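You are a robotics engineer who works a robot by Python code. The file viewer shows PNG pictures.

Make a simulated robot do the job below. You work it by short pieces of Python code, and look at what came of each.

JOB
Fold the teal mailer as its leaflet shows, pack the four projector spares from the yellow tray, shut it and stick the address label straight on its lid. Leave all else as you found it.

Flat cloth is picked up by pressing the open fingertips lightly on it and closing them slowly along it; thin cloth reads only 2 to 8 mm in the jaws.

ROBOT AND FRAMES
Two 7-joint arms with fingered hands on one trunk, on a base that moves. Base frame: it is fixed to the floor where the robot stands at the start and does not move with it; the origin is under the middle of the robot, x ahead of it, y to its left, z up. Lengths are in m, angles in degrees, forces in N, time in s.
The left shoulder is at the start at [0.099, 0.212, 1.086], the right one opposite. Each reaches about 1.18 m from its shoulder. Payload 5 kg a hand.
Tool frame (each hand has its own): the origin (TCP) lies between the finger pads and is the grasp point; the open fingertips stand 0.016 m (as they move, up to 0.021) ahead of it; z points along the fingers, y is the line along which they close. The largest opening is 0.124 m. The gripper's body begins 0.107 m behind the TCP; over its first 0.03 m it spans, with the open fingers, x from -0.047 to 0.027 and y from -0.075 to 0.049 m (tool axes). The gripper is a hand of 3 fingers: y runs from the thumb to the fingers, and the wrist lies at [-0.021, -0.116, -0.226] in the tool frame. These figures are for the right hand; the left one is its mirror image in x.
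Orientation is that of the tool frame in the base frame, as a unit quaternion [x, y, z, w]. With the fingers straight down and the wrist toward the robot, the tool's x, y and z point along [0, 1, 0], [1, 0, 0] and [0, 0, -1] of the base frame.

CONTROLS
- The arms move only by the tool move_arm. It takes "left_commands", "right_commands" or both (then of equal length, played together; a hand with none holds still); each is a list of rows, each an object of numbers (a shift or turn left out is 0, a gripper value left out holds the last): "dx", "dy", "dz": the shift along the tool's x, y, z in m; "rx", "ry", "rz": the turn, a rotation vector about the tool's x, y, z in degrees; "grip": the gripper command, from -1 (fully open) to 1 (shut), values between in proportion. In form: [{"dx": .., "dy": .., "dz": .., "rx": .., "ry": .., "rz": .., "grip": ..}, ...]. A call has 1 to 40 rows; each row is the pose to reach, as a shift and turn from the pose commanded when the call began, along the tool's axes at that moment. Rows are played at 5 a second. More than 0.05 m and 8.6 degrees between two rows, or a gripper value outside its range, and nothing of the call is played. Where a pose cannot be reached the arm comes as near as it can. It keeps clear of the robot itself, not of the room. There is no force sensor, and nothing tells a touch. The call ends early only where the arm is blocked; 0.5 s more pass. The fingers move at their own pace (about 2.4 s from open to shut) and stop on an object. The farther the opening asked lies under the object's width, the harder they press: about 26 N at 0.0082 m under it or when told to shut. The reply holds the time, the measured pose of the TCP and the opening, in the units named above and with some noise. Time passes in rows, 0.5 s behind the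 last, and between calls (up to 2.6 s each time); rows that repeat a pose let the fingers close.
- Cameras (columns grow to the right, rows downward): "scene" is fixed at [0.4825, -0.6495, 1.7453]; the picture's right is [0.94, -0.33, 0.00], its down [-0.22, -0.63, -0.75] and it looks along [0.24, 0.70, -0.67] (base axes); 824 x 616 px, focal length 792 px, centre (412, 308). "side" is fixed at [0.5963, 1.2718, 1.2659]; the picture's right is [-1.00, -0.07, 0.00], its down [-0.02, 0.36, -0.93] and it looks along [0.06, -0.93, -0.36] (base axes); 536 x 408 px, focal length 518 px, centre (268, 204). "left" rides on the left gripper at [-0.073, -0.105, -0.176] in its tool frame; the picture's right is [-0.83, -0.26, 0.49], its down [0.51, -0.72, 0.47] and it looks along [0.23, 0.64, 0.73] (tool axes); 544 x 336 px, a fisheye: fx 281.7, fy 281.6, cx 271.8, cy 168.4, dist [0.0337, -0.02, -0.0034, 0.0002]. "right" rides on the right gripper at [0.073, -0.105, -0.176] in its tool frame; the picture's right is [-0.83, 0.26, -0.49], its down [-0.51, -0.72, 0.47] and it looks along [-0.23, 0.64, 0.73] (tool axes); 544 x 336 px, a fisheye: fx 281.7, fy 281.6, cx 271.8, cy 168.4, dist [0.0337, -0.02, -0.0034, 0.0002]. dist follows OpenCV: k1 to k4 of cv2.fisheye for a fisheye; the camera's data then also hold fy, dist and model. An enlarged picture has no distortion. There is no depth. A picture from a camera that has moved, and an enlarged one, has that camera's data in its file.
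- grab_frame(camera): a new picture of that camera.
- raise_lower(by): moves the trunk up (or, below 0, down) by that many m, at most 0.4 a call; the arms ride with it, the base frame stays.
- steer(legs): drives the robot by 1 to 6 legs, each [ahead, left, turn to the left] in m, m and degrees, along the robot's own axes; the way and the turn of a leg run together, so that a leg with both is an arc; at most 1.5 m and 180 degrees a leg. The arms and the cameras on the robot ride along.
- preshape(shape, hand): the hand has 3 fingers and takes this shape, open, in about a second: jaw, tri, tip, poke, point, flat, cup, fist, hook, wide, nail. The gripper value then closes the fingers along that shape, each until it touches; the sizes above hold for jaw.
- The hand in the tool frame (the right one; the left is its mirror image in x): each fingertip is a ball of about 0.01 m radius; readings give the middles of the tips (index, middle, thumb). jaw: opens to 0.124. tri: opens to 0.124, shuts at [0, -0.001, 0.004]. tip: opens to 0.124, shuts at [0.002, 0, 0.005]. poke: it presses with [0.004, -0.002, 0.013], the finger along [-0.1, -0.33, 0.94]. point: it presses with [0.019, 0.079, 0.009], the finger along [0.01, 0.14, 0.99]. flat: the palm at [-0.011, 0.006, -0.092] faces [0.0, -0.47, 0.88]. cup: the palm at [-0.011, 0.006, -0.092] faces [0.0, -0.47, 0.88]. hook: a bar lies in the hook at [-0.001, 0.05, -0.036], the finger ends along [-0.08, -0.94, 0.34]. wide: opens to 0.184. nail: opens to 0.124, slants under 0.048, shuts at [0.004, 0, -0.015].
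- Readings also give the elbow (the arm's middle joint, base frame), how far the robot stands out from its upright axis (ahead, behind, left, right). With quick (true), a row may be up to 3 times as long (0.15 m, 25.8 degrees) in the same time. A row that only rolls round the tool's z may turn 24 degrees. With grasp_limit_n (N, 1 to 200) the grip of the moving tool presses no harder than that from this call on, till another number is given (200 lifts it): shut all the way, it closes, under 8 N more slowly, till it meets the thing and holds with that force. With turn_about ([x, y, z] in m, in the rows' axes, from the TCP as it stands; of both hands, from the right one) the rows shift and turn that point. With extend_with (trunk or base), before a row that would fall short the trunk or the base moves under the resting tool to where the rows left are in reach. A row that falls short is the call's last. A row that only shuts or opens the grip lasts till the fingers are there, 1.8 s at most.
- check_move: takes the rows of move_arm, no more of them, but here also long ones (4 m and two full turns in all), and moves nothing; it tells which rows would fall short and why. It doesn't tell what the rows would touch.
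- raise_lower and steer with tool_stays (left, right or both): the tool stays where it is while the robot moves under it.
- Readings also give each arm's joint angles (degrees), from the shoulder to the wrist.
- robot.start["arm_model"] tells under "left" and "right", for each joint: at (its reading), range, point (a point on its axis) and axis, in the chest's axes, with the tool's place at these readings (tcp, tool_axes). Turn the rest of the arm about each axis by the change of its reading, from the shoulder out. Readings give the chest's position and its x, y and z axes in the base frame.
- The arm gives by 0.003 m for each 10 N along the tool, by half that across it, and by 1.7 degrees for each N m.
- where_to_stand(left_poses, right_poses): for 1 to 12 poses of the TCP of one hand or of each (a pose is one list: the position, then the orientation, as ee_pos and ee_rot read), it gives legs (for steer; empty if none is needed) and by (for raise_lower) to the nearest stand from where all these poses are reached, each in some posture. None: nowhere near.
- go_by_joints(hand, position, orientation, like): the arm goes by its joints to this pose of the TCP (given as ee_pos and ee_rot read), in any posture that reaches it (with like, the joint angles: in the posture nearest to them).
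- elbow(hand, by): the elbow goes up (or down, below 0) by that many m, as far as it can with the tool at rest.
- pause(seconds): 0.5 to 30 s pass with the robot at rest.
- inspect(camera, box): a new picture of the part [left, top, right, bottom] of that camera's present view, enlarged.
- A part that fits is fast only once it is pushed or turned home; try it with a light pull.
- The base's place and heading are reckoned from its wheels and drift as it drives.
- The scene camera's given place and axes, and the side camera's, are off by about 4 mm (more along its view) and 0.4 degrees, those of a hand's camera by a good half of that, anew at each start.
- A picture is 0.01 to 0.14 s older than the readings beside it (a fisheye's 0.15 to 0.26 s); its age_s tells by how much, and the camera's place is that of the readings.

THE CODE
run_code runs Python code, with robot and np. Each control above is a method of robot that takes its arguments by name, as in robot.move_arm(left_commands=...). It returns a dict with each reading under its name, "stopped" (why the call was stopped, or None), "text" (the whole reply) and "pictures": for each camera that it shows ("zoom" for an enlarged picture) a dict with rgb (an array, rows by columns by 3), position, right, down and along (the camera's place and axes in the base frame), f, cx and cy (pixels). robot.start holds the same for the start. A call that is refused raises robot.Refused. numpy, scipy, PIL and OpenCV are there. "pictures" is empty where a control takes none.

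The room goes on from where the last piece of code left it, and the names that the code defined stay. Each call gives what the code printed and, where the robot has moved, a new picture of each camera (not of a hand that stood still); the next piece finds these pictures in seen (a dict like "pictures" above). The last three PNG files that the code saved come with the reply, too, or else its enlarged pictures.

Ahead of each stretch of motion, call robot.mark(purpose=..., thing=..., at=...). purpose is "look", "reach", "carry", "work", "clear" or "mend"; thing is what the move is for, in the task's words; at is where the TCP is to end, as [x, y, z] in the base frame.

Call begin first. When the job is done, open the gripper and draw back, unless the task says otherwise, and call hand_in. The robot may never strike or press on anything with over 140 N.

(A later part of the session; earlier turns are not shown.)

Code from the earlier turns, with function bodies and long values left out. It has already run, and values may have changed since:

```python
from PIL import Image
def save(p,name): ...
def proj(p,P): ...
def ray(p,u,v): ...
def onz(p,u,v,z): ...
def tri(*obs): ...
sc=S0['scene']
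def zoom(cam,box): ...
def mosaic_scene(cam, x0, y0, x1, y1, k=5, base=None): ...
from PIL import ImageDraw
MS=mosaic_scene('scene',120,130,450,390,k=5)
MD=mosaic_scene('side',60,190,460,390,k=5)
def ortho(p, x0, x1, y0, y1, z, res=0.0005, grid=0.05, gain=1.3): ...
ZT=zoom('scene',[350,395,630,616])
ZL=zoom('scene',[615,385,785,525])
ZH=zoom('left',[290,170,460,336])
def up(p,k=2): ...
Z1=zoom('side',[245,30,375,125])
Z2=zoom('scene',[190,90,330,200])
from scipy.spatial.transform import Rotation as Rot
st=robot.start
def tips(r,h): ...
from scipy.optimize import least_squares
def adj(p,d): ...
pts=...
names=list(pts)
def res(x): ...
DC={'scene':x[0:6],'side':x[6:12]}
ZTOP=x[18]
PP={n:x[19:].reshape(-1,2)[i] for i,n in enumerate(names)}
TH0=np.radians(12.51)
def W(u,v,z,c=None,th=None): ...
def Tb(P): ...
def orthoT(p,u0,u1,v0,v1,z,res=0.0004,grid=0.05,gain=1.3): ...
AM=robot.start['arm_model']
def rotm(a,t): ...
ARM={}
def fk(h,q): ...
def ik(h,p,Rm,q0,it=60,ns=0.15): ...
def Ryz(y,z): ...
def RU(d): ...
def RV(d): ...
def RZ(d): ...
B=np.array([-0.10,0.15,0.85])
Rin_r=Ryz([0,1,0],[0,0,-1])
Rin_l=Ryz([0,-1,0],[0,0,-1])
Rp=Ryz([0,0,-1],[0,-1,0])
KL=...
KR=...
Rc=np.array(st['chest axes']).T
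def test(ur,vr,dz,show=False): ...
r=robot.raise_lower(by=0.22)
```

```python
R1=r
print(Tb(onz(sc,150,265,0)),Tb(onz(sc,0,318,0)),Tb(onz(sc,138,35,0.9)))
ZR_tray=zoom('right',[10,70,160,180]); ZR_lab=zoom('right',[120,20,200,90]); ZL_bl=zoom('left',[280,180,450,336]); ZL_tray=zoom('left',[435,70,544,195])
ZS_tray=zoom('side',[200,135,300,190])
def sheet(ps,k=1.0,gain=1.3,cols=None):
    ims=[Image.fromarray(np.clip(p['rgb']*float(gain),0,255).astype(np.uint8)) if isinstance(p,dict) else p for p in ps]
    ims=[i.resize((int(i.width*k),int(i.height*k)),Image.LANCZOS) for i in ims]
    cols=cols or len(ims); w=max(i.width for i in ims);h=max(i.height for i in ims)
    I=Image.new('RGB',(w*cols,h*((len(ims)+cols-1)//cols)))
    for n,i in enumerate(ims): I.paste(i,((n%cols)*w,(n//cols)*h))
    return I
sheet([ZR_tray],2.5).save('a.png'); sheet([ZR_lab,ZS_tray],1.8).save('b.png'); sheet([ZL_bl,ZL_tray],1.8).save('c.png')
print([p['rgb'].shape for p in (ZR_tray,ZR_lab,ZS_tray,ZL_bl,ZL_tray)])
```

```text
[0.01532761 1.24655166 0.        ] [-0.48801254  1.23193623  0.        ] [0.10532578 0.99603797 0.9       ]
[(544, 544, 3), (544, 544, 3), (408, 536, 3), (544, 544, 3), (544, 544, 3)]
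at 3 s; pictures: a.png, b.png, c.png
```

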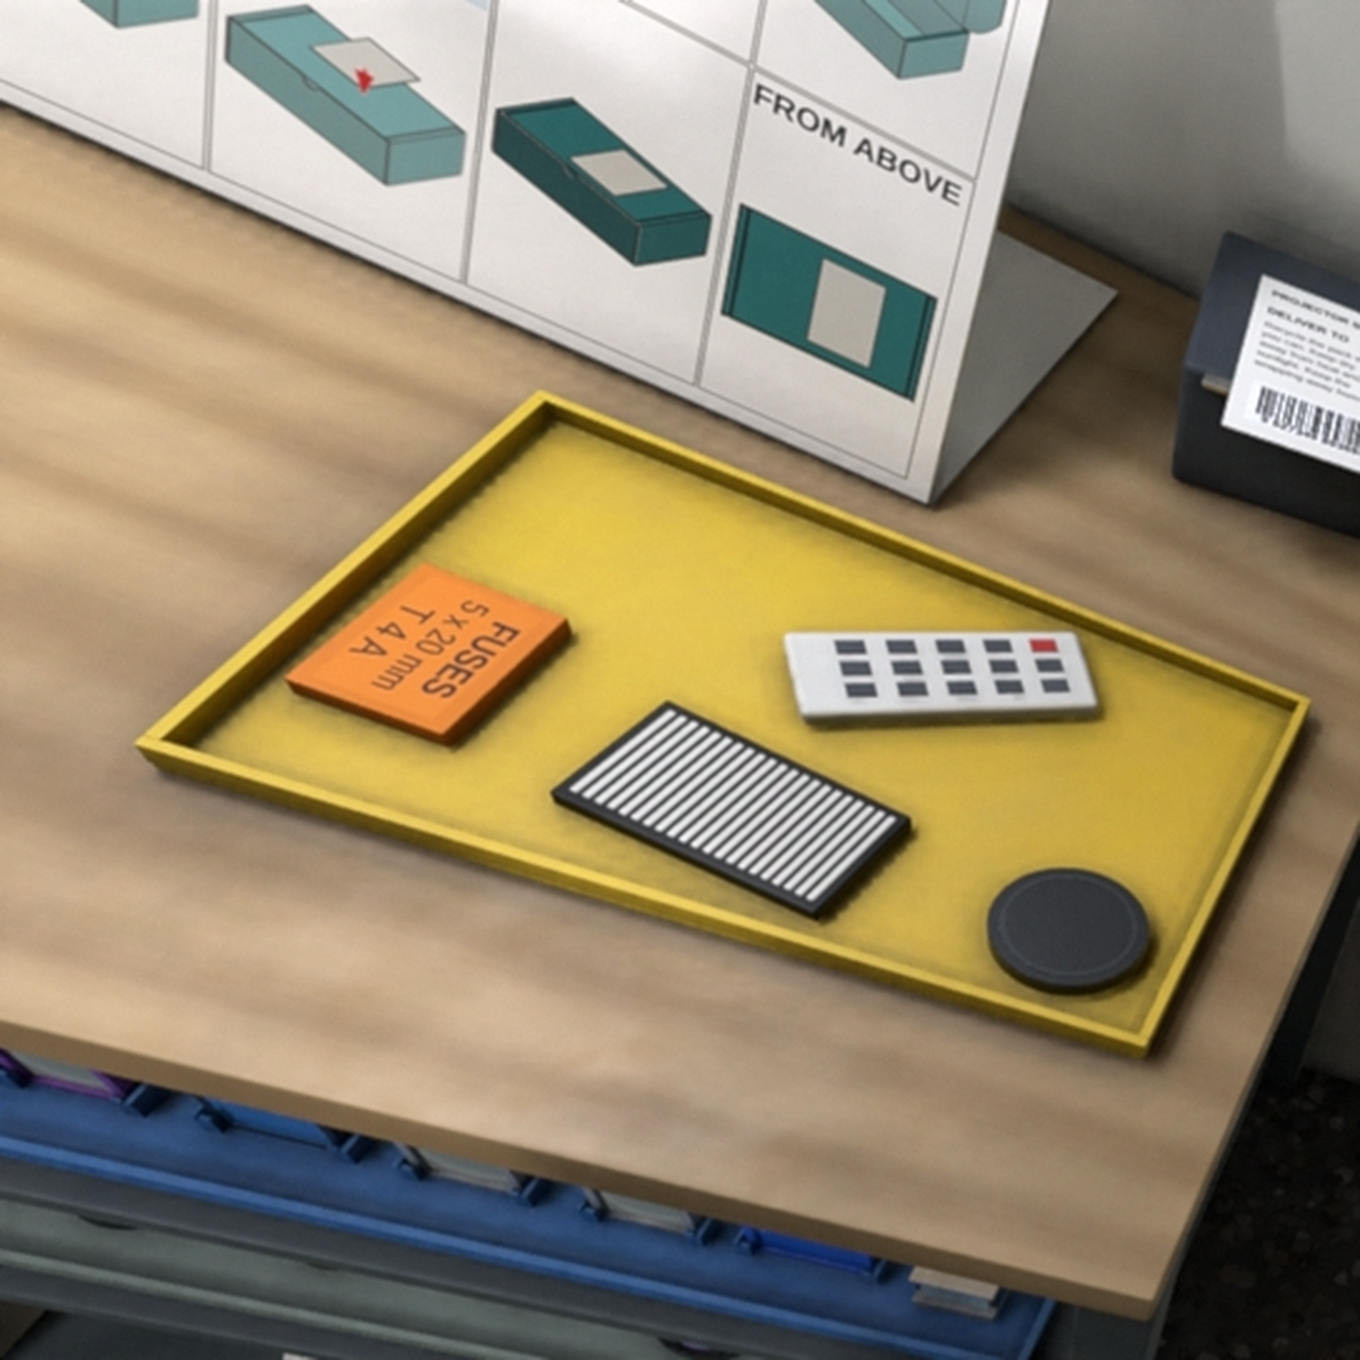

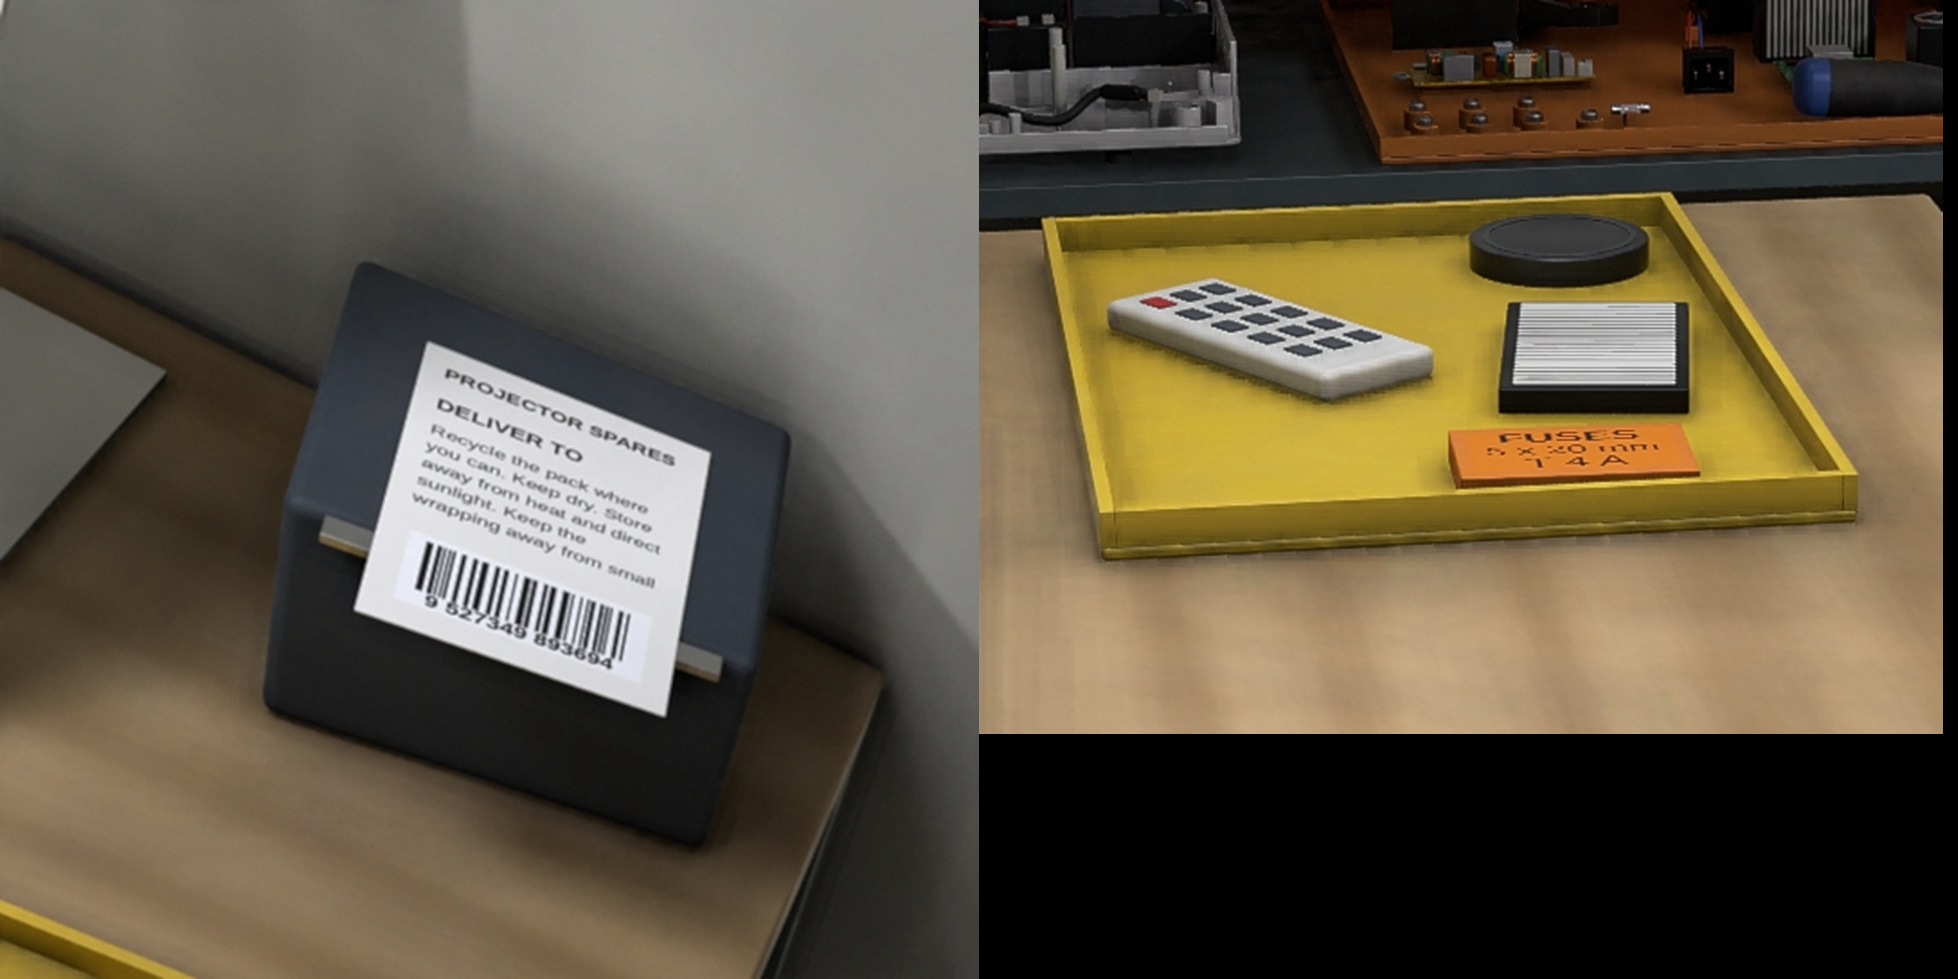

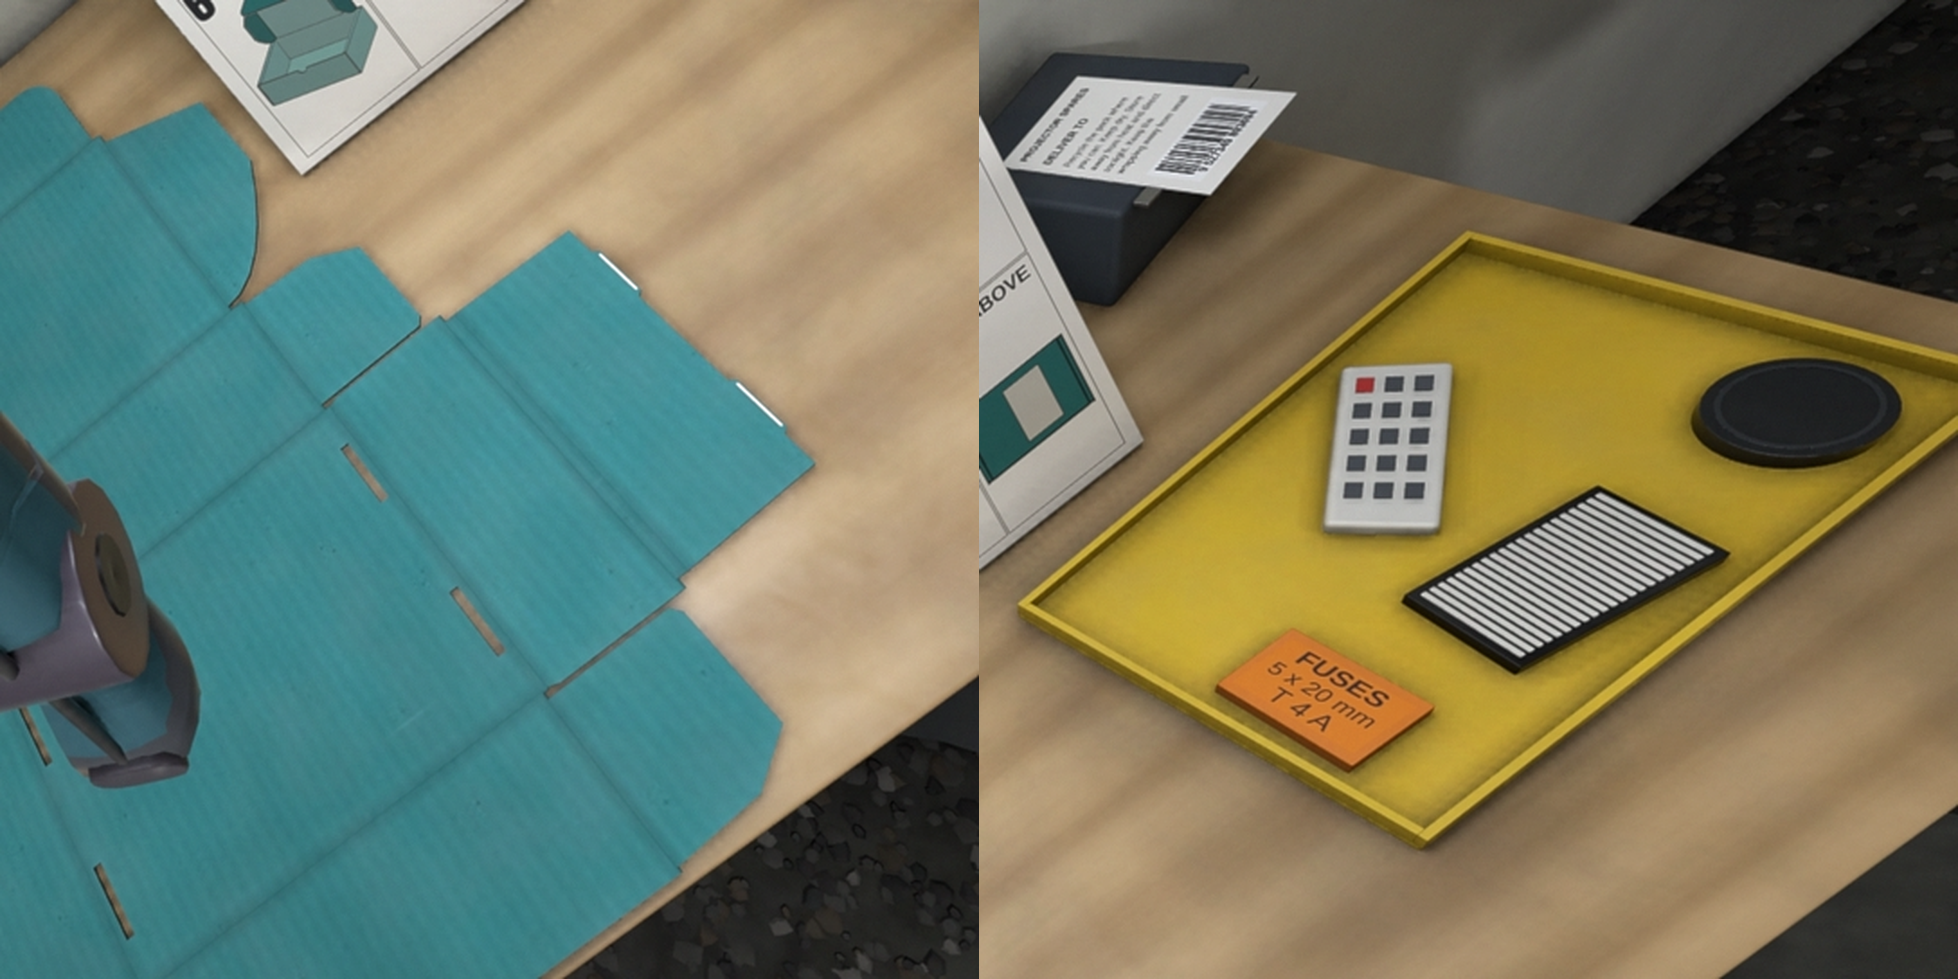

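```python
def drive_to(u,v,r,hd=12.5,**kw):
    x,y,h=r['robot x, y, heading']; t=W(u,v,0)[:2]-[x,y]; dh=hd-h; a=np.radians(h+dh/2)
    leg=[float(t[0]*np.cos(a)+t[1]*np.sin(a)),float(-t[0]*np.sin(a)+t[1]*np.cos(a)),float(dh)]
    print(leg); return robot.steer(legs=[leg],**kw)
r=drive_to(-0.745,0.15,r); print(r['text']); print(Tb(np.r_[r['robot x, y, heading'][:2],0]))
```

```text
[-0.1243522582193444, 0.49849117300680806, 12.2]
t: 8.5
left_ee_pos: [0.315, 0.9679, 1.3377]
left_ee_rot: [0.621, 0.783, 0.0, -0.002]
left_width: 0.1236
left_shape: jaw
left_fingertips: [[-0.0091, 0.0707, 0.0046], [0.016, 0.0702, 0.0049], [-0.0003, -0.0721, 0.0017]]
left_joint angles: [86.3, 60.5, -21.0, 119.7, 72.0, -111.7, 38.9]
left_elbow: [-0.0357, 1.1499, 1.2328]
right_ee_pos: [0.4634, 0.1353, 1.2568]
right_ee_rot: [0.621, 0.784, -0.001, 0.0]
right_width: 0.1239
right_shape: jaw
right_fingertips: [[0.0093, 0.071, 0.0038], [-0.0163, 0.0721, 0.0054], [-0.0007, -0.0723, 0.0026]]
right_joint angles: [60.5, 97.5, -19.5, 122.4, -92.4, 72.2, -148.8]
right_elbow: [0.0267, -0.1828, 1.3658]
trunk travel left (down, up): [-0.493, 0.07]
robot x, y, heading: [-0.1761, 0.4789, 13.2]
stands out: [0.686, 0.26, 0.718, 0.773]
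chest position: [-0.1423, 0.4834, 1.3124]
chest axes: [[0.9114, 0.2142, -0.3514], [-0.2286, 0.9735, 0.0006], [0.3422, 0.0798, 0.9362]]
[-0.74079721  0.14935111  0.        ]
at 8 s; pictures: scene, right, left, side
```

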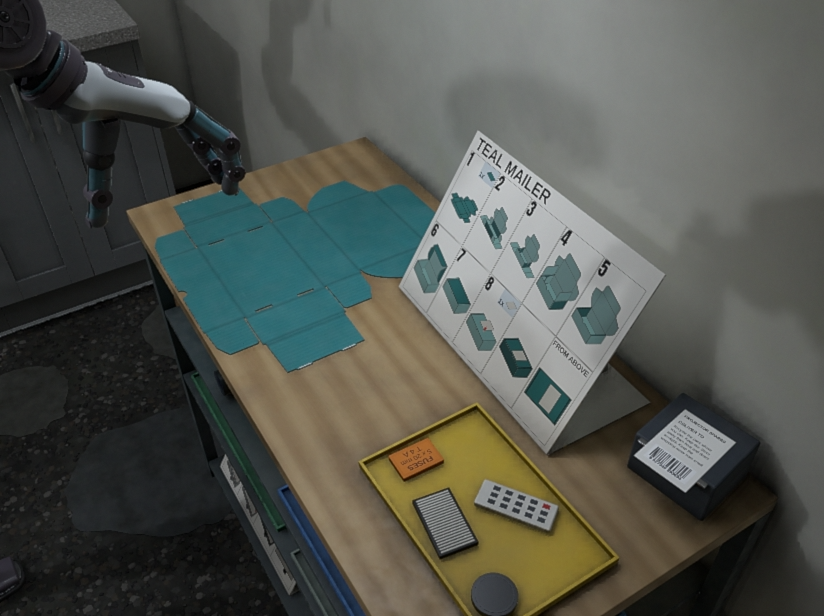

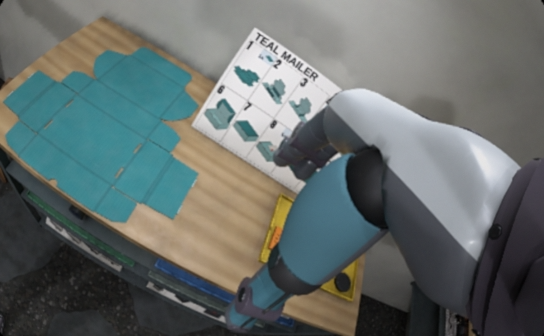

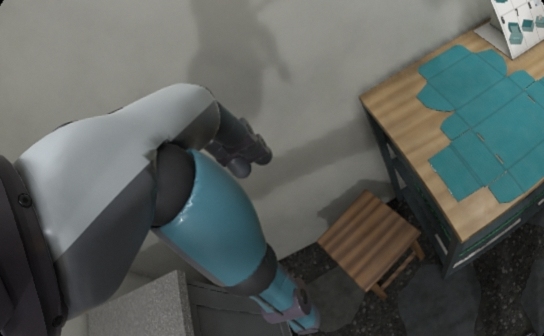

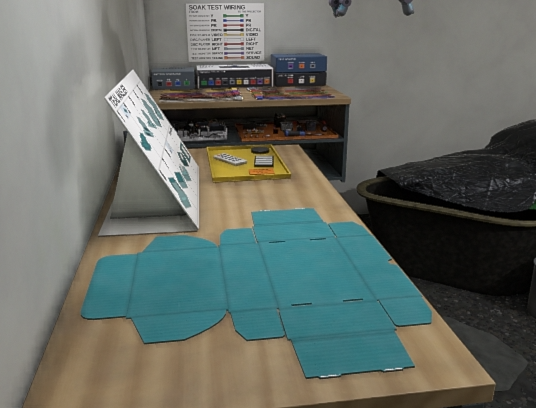

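```python
TZ=0.850; TK=0.003
RW=RZ(np.degrees(TH0))   # table -> world
ODO=np.zeros(3)          # reported(table axes) -> true: du,dv,dtheta about box corner point
def rep2T(P):
    P=Tb(P); c=np.array([-0.1,0.15,0]); return (P-c)@RZ(ODO[2]).T+c+[ODO[0],ODO[1],0]
def T2rep(P):
    c=np.array([-0.1,0.15,0]); Q=(np.asarray(P,float)-c-[ODO[0],ODO[1],0])@RZ(ODO[2])+c; return W(Q[...,0],Q[...,1],Q[...,2])
def Rrep2T(R): return RZ(ODO[2])@RW.T@R
def RT2rep(R): return RW@RZ(-ODO[2])@R
MNT={'left':np.zeros(6),'right':np.zeros(6)}
def camT(p,name):
    if name in DC:
        q=adj(p,DC[name]); q['position']=Tb(q['position'])
        for k in('right','down','along'): q[k]=RW.T@q[k]
    else:
        Rm=np.stack([p['right'],p['down'],p['along']],1); d=MNT[name]
        q=adj(p,np.r_[Rm@d[:3],Rm@d[3:]]); q['position']=rep2T(q['position'])
        for k in('right','down','along'): q[k]=Rrep2T(q[k])
    return q
def Z(cam,box): return camT(zoom(cam,box),cam)
# hinged model: name -> (parent, hinge point, hinge axis, outline)
PAN={'base':(None,None,None,[(-.0742,-.1155),(.0742,-.1155),(.0742,.1155),(-.0742,.1155)])}
for n,s in(('F',-1),('B',1)):
    PAN[n]=('base',(s*.0742,0),(0,-s),[(s*.0742,-.113),(s*.147,-.113),(s*.147,.113),(s*.0742,.113)])
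    for m,t in(('l',1),('r',-1)):
        PAN[n+m]=(n,(0,t*.1128),(t,0),[(s*a,t*b) for a,b in[(.0772,.1128),(.0772,.178),(.0822,.183),(.1295,.183),(.1422,.158),(.145,.1128)]])
PAN['lid']=('B',(.147,0),(0,-1),[(.147,-.1045),(.292,-.1045),(.292,.1045),(.147,.1045)])
tk=[(.292,.1),(.336,.1),(.348,.097),(.356,.089),(.359,.077)]
PAN['tuck']=('lid',(.292,0),(0,-1),tk+[(a,-b) for a,b in tk[::-1]])
for m,t in(('l',1),('r',-1)):
    PAN['S'+m]=('base',(0,t*.1155),(t,0),[(-.0755,t*.1155),(.0755,t*.1155),(.0755,t*.189),(-.0755,t*.189)])
    PAN['P'+m]=('S'+m,(0,t*.189),(t,0),[(-.0715,t*.189),(.0715,t*.189),(.0715,t*.195),(-.0715,t*.195)])
    PAN['I'+m]=('P'+m,(0,t*.195),(t,0),[(-.0713,t*.195),(.0713,t*.195),(.0682,t*.2662),(-.0682,t*.2662)])
    PAN['D'+m]=('lid',(0,t*.1045),(t,0),[(a,t*b) for a,b in[(.1495,.1045),(.152,.116),(.158,.128),(.169,.14),(.187,.154),(.2105,.169),(.263,.169),(.285,.1045)]])
BOX=dict(u=0.,v=0.,yaw=0.)
def frames(b):
    Fm={'base':(RZ(b['yaw']),np.array([b['u'],b['v'],TZ+TK/2+b.get('z',0)]))}
    for n,(par,hp,ax,_) in PAN.items():
        if par is None: continue
        Rp_,tp=Fm[par]; Q=rotm(np.array([ax[0],ax[1],0.]),np.radians(b.get(n,0))); h=np.array([hp[0],hp[1],0])
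        Fm[n]=(Rp_@Q,tp+Rp_@(h-Q@h))
    return Fm
def bp(b,n,u,v,w=0.):
    R_,t=frames(b)[n]; return R_@np.array([u,v,w])+t
def outline(b,w=0.):
    Fm=frames(b); return {n:np.array([[a,c,w] for a,c in PAN[n][3]])@Fm[n][0].T+Fm[n][1] for n in PAN}
def overlay(p,b=None,k=1.5,gain=1.35,pts=(),w=0.,only=None):
    I=sheet([p],k,gain); d=ImageDraw.Draw(I)
    if b is not None:
        for n,o in outline(b,w).items():
            if only and n not in only: continue
            o=np.vstack([o,o[:1]]); L=np.vstack([np.linspace(o[i],o[i+1],6) for i in range(len(o)-1)])
            d.line([tuple(x) for x in proj(p,L)*k],fill=(255,60,60),width=1)
    for P in pts:
        c=proj(p,P[:3])*k; rr=(P[3] if len(P)>3 else 0.0105)*p['f']*k/abs((np.array(P[:3])-p['position'])@p['along'])
        d.ellipse([c[0]-rr,c[1]-rr,c[0]+rr,c[1]+rr],outline=(255,255,0))
    return I
def poseT(r,h): return rep2T(r[h+'_ee_pos']),Rrep2T(Rot.from_quat(r[h+'_ee_rot']).as_matrix())
def tipsT(r,h):
    p,R=poseT(r,h); return p+np.array(r[h+'_fingertips'])@R.T
R2=r
raw_r=zoom('right',[0,40,210,230]); raw_l=zoom('left',[400,35,544,215])
zs=Z('scene',[70,130,260,240]); zd=Z('side',[320,0,425,60])
overlay(camT(raw_r,'right'),BOX,2.5,w=0.0015).save('a.png'); overlay(camT(raw_l,'left'),BOX,2.5,w=0.0015).save('b.png')
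sheet([overlay(zs,None,1.3,pts=tipsT(r,'right')),overlay(zd,None,1.6,pts=tipsT(r,'right'))]).save('c.png')
```

```text
at 8 s; pictures: a.png, b.png
```

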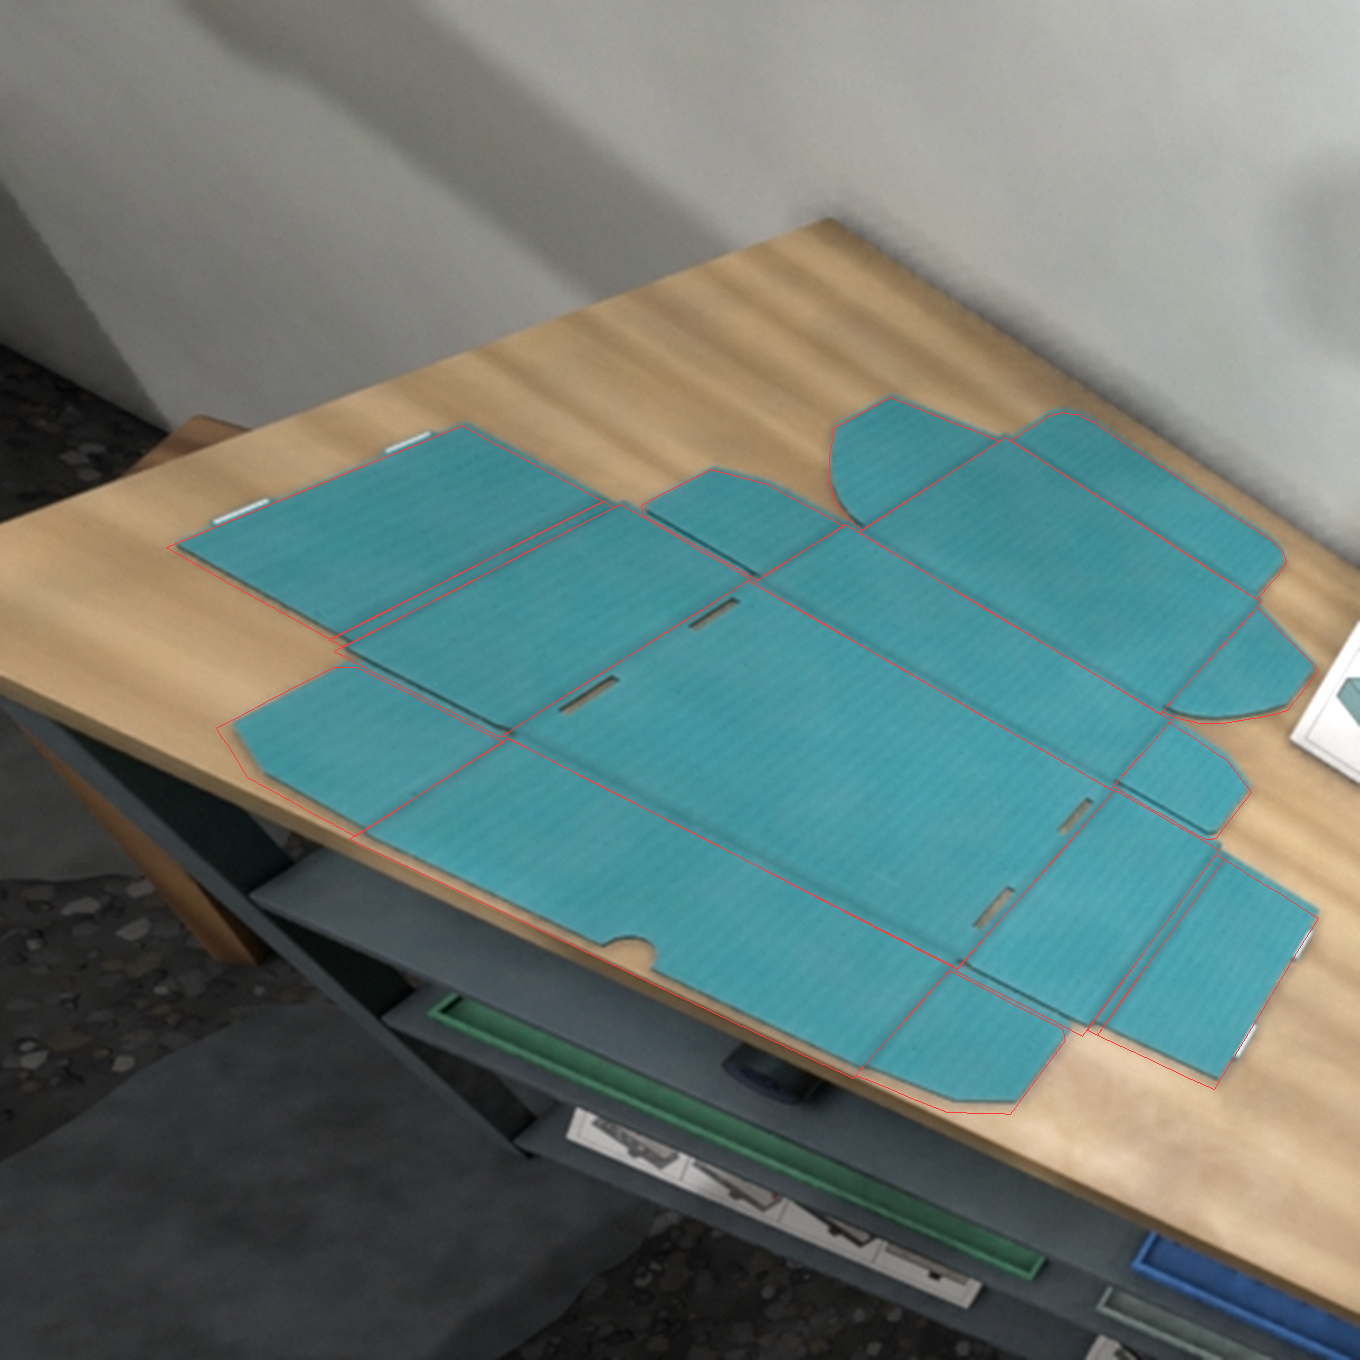

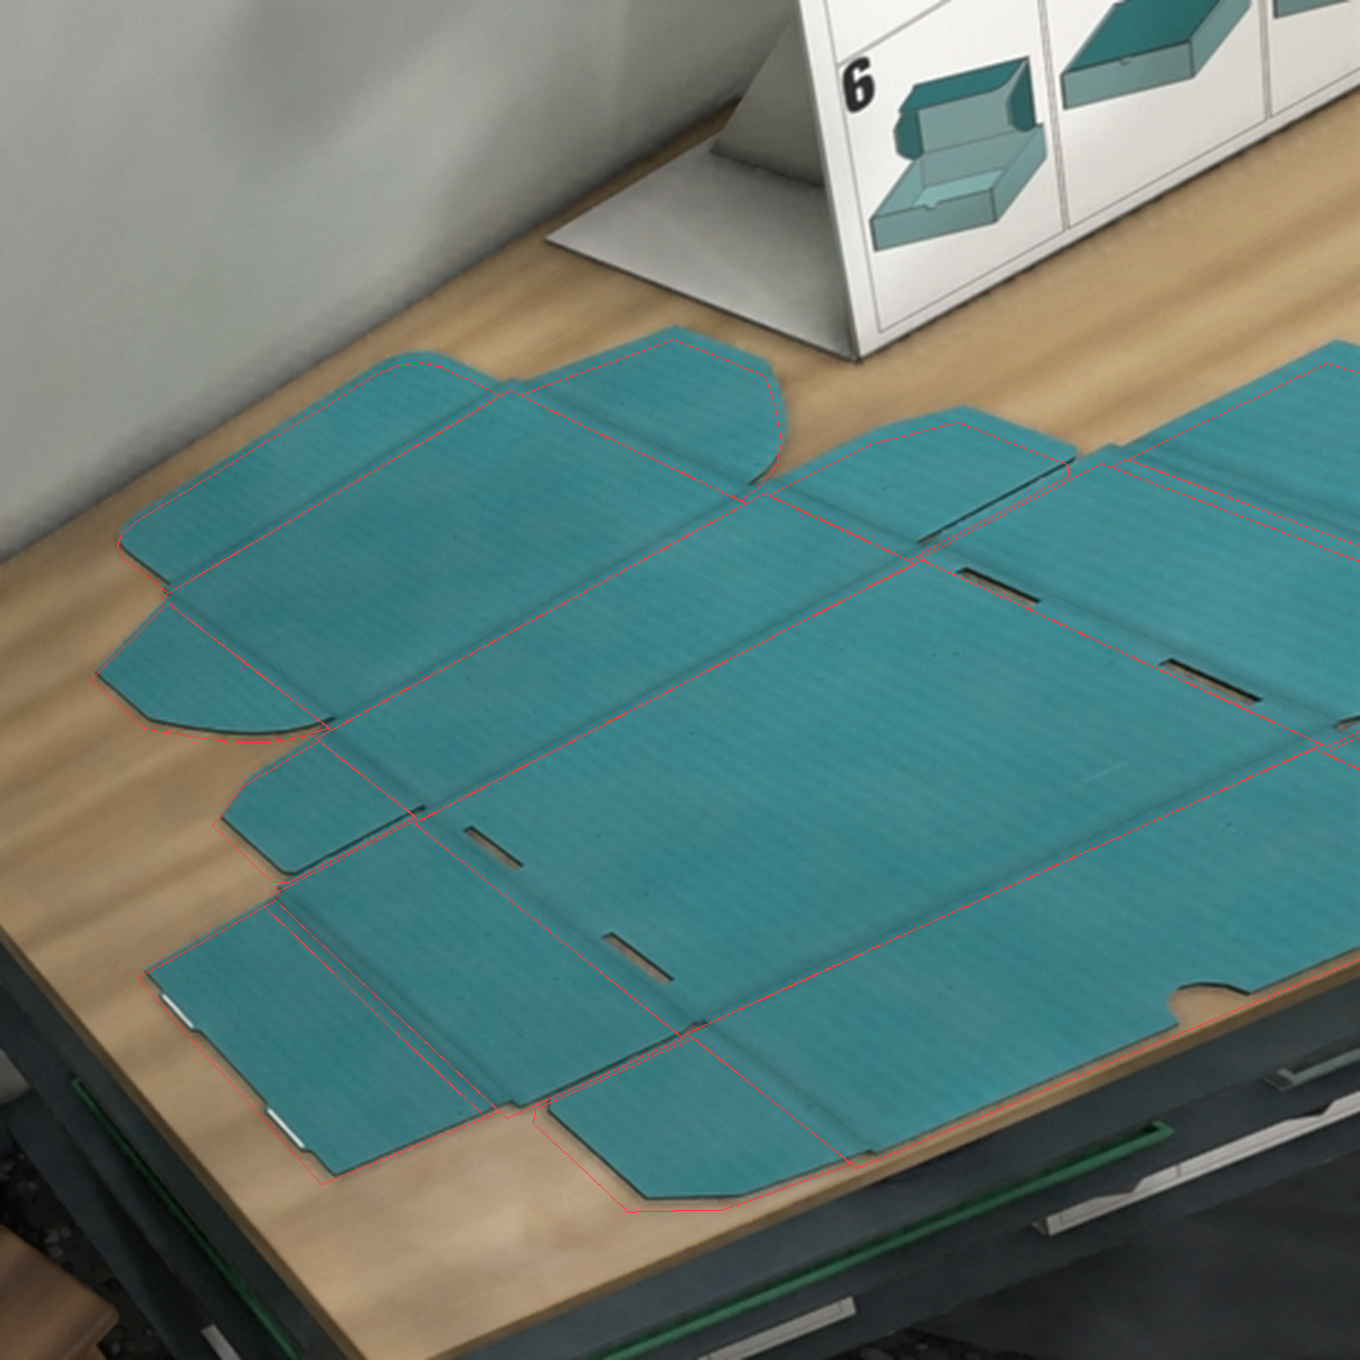

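View /workdir/runs/start0/c.png

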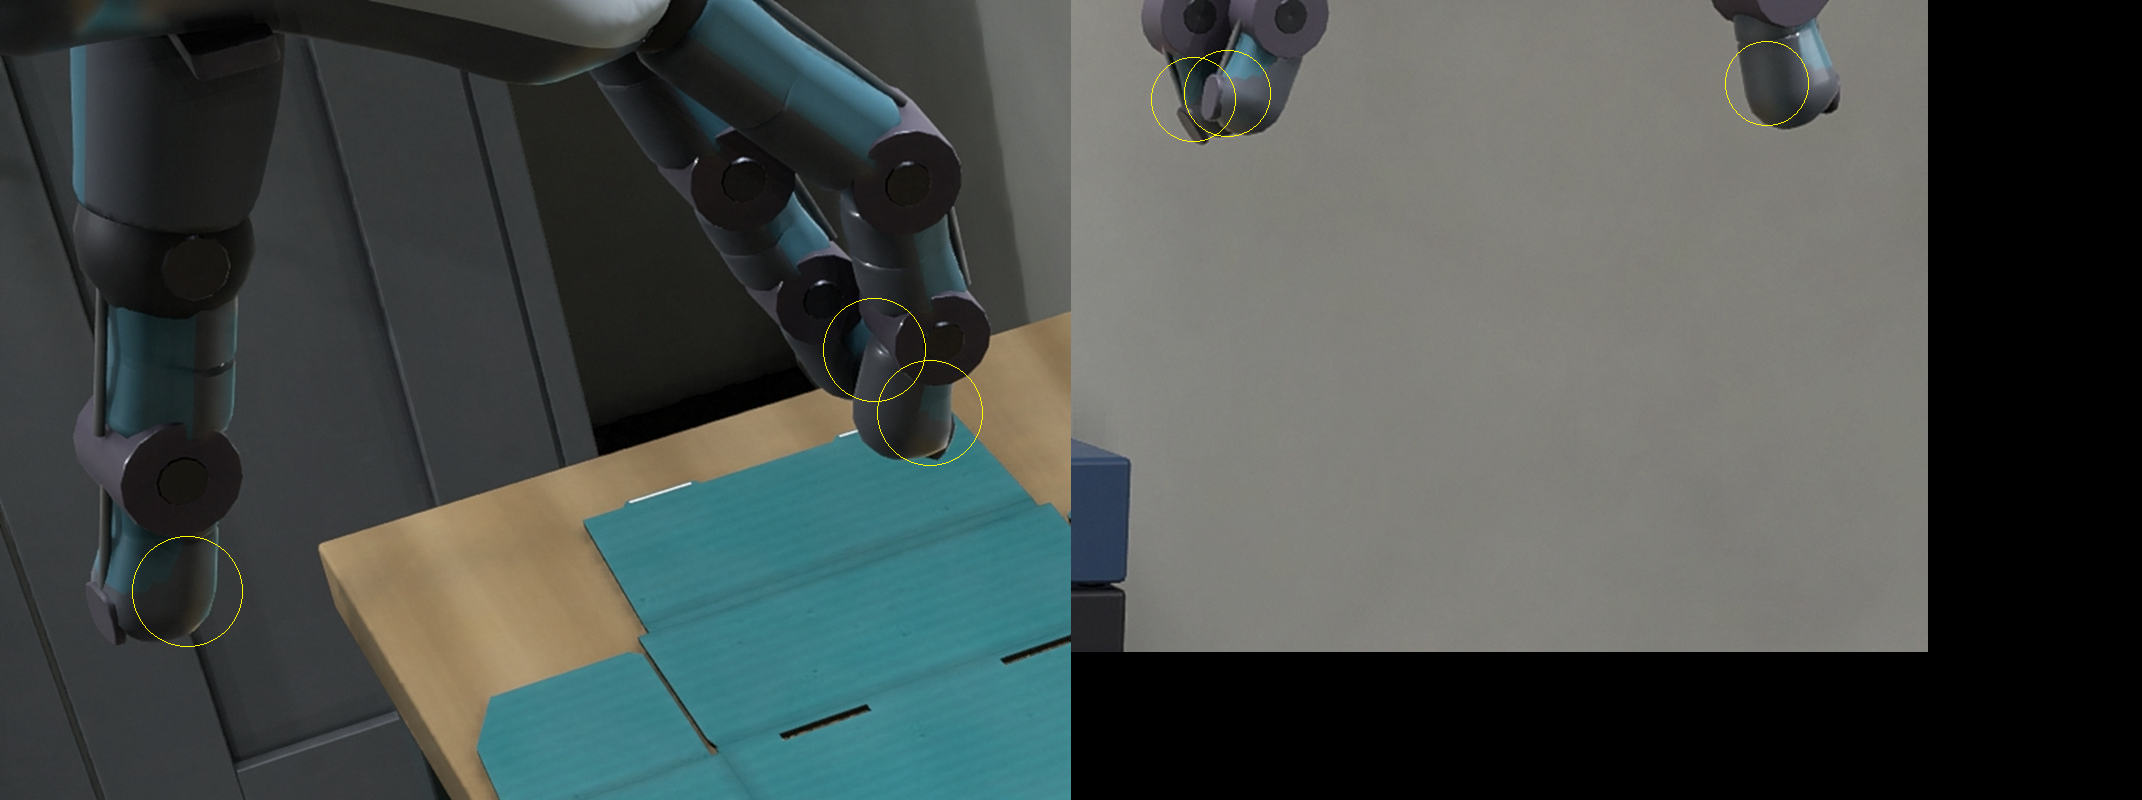

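```python
RAWS={'MS':(MS,'scene',0),'MD':(MD,'side',0),'ZH':(ZH,'left',0),'ZL_bl':(ZL_bl,'left',0),'raw_r':(raw_r,'right',1),'raw_l':(raw_l,'left',1),
'ZT':(ZT,'scene',0),'ZR_tray':(ZR_tray,'right',0),'ZS_tray':(ZS_tray,'side',0),'ZL_tray':(ZL_tray,'left',0),'ZL':(ZL,'scene',0),'ZR_lab':(ZR_lab,'right',0)}
OBS=[]
def add(c,k,off,dct,s=1.0):
    for n,(a,b) in dct.items(): OBS.append((c,n,np.array([(a-off+.5)/k,(b+.5)/k]),s))
for n in names:
    for c,o,s in zip(('MS','MD','ZH'),pts[n],(1.5,1.5,1)):
        if o: OBS.append((c,n,np.array(o)+.5,s))
add('ZL_bl',1.8,0,dict(A=(569,232),B=(815,464),C=(441,316),D=(685,586),K=(783,724),L=(358,247)))
add('raw_r',2.5,0,dict(A=(1318,911),B=(1219,1077),C=(1221,843),D=(1088,1026),E=(468,423),F=(177,544),G=(626,502),H=(346,645),I=(894,397),J=(1006,435),K=(1017,1100),L=(1251,788),M=(233,724),N=(717,467)))
add('raw_l',2.5,0,dict(A=(1337,340),C=(1112,445),E=(146,972),F=(336,1172),G=(279,886),H=(516,1103),I=(96,675),J=(168,592),L=(964,406),M=(648,1196),N=(221,817)))
add('ZT',1,0,dict(tnl=(47,188),tfl=(376,22),tfr=(771,453),ffl=(242,120),fnl=(130,172),fnr=(171,235),ffr=(283,181),ifl=(299,258),inl=(196,296),inr=(274,452),ifr=(379,409),r1=(569,311),r3=(415,296),r4=(431,260),r2=(555,348),cap=(425,549)),1.5)
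add('ZR_tray',2.5,0,dict(tnl=(135,742),tfl=(541,390),tfr=(1310,701),tnr=(1146,1046),ffl=(425,564),fnl=(288,680),fnr=(447,737),ffr=(569,621),ifl=(668,701),inl=(553,793),inr=(819,912),ifr=(910,820),r1=(1043,645),r3=(861,690),r4=(850,647),r2=(1055,685),cap=(1069,925)))
add('ZS_tray',1.8,979,dict(tfl=(1098,514),tnl=(1857,474),tfr=(1042,217),tnr=(1670,193),r1=(1157,302),r3=(1365,336),r4=(1302,350),r2=(1216,289),cap=(1559,235)))
add('ZL_tray',1.8,979,dict(tfl=(1019,604),tnl=(1426,843),tfr=(1469,232),lTR=(1078,77),lBR=(1297,93),lBL=(1212,194),ffl=(1216,689),ffr=(1290,628),fnr=(1433,708),fnl=(1350,766),ifl=(1403,598),inl=(1519,667),inr=(1729,551),ifr=(1599,486),r1=(1364,385),r3=(1414,490),r4=(1353,490),r2=(1424,383),cap=(1797,406)))
add('ZL',1,0,dict(lTL=(347,108),lTR=(569,253),lBR=(349,472),lBL=(123,310)),1.5)
add('ZR_lab',1.8,0,dict(lTL=(427,342),lTR=(711,452),lBR=(667,717),lBL=(355,610)))
free=sorted({o[1] for o in OBS}-set(names))
zs_raw=zoom('scene',[70,130,260,240]); zd_raw=zoom('side',[320,0,425,60])
FO=[(Z1,'side',st,'left',2,(1073/2.5,721/2.5),0),(Z1,'side',st,'left',1,(217/2.5,747/2.5),0),(Z2,'scene',st,'left',2,(131,539.5),0),(Z2,'scene',st,'left',0,(680,460),0),
(zs_raw,'scene',R2,'right',2,(158/1.3,585/1.3),1),(zs_raw,'scene',R2,'right',1,(902/1.3,411/1.3),1),(zd_raw,'side',R2,'right',2,(715/1.6,86/1.6),1),(zd_raw,'side',R2,'right',0,(187/1.6,95/1.6),1)]
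GRP={'ZH':0,'ZL_bl':1,'ZL_tray':1,'ZR_tray':2,'ZR_lab':2,'raw_r':3,'raw_l':4}
def res2(x):
    global ODO
    DC['scene']=x[0:6];DC['side']=x[6:12];MNT['left']=x[12:18];MNT['right']=x[18:24];od=x[24:27]*[1,1,57.3];zt=x[27];NZ=x[28:58].reshape(5,6)
    XY=x[58:58+2*len(names)].reshape(-1,2);F3=x[58+2*len(names):].reshape(-1,3)
    P={n:np.r_[XY[i],zt] for i,n in enumerate(names)};P.update({n:F3[i] for i,n in enumerate(free)})
    cams={}
    for k,(p,c,ph) in RAWS.items():
        ODO=od*ph; cams[k]=camT(p,c)
        if k in GRP: cams[k]=adj(cams[k],NZ[GRP[k]])
    r=[(proj(cams[c],P[n])-o)/s for c,n,o,s in OBS]
    for p,c,rr,h,i,o,ph in FO:
        ODO=od*ph; r.append((proj(camT(p,c),tipsT(rr,h)[i])-o)/3.0)
    for d,s in zip((x[0:6],x[6:12],x[12:18],x[18:24]),(1,1,.6,.6)): r+=[d[:3]/(0.0035*s),d[3:]/(np.radians(0.3)*s)]
    r+=[NZ[:,:3].ravel()/0.0004,NZ[:,3:].ravel()/np.radians(0.1)]
    ODO=od; res2.P=P
    return np.concatenate(r)
ODO=np.zeros(3)
F0=[tri(*[(camT(RAWS[c][0],RAWS[c][1]),*o) for c,m,o,s in OBS if m==n])[0] for n in free]
x0=np.r_[DC['scene'],DC['side'],np.zeros(15),ZTOP,np.zeros(30),np.concatenate([Tb(np.r_[PP[n],0])[:2] for n in names]),np.ravel(F0)]
sol=least_squares(res2,x0,x_scale=0.01,loss='soft_l1'); x=sol.x; f=res2(x)
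print('rms',f.std(),np.abs(f).max()); print(np.round(x[:24].reshape(4,6)*[1000,1000,1000,57.3,57.3,57.3],2)); print('ODO',ODO,'ztop',x[27])
cov=np.linalg.inv(sol.jac.T@sol.jac); print(np.sqrt(np.diag(cov))[24:28])
PT=res2.P
for n in PT: print(n,np.round(PT[n],4))
print(np.mean([PT[n] for n in 'ABCDEFGH'],0))
```

```text
rms 0.5253568292365594 2.9752249757121665
[[ 0.43 -0.9   0.89  0.11  0.47  0.05]
 [ 1.89 -0.94 -0.03 -0.02 -0.16  0.11]
 [-0.92  1.91  0.63 -0.01 -0.19  0.16]
 [ 1.07  2.39 -3.57 -0.01  0.03 -0.14]]
ODO [-0.00146026  0.00263117 -0.35883757] ztop 0.8528357526152258
[0.00118519 0.00121204 0.00221836 0.00081091]
A [ 0.0684 -0.2657  0.8528]
B [-0.0677 -0.2654  0.8528]
C [ 0.0756 -0.1889  0.8528]
D [-0.075  -0.1887  0.8528]
E [0.0681 0.267  0.8528]
F [-0.0681  0.267   0.8528]
G [0.0755 0.1897 0.8528]
H [-0.0748  0.1905  0.8528]
I [0.2627 0.1687 0.8528]
J [0.2924 0.1049 0.8528]
K [-0.1288 -0.1812  0.8528]
L [ 0.1293 -0.1817  0.8528]
M [-0.129   0.1827  0.8528]
N [0.1291 0.1827 0.8528]
cap [-0.0152 -0.7376  0.8641]
ffl [ 0.0441 -0.4971  0.8615]
ffr [ 0.0426 -0.541   0.8615]
fnl [-0.0193 -0.4956  0.8615]
fnr [-0.0211 -0.5391  0.861 ]
ifl [ 0.0235 -0.5819  0.8604]
ifr [ 0.0085 -0.6703  0.8622]
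inl [-0.0292 -0.5744  0.861 ]
inr [-0.0427 -0.6629  0.8616]
lBL [ 0.2244 -0.7043  0.9267]
lBR [ 0.2387 -0.7792  0.9264]
lTL [ 0.3379 -0.6828  0.9253]
lTR [ 0.3507 -0.7581  0.9265]
r1 [ 0.1128 -0.6758  0.8651]
r2 [ 0.0945 -0.6882  0.865 ]
r3 [ 0.0562 -0.6314  0.865 ]
r4 [ 0.0749 -0.6191  0.8651]
tfl [ 0.14   -0.4811  0.8639]
tfr [ 0.142  -0.7806  0.8648]
tnl [-0.0597 -0.4823  0.864 ]
tnr [-0.0572 -0.7827  0.8639]
[2.58283808e-04 6.85479614e-04 8.52835753e-01]
at 8 s; pictures: 059_zoom.png, 060_zoom.png
```

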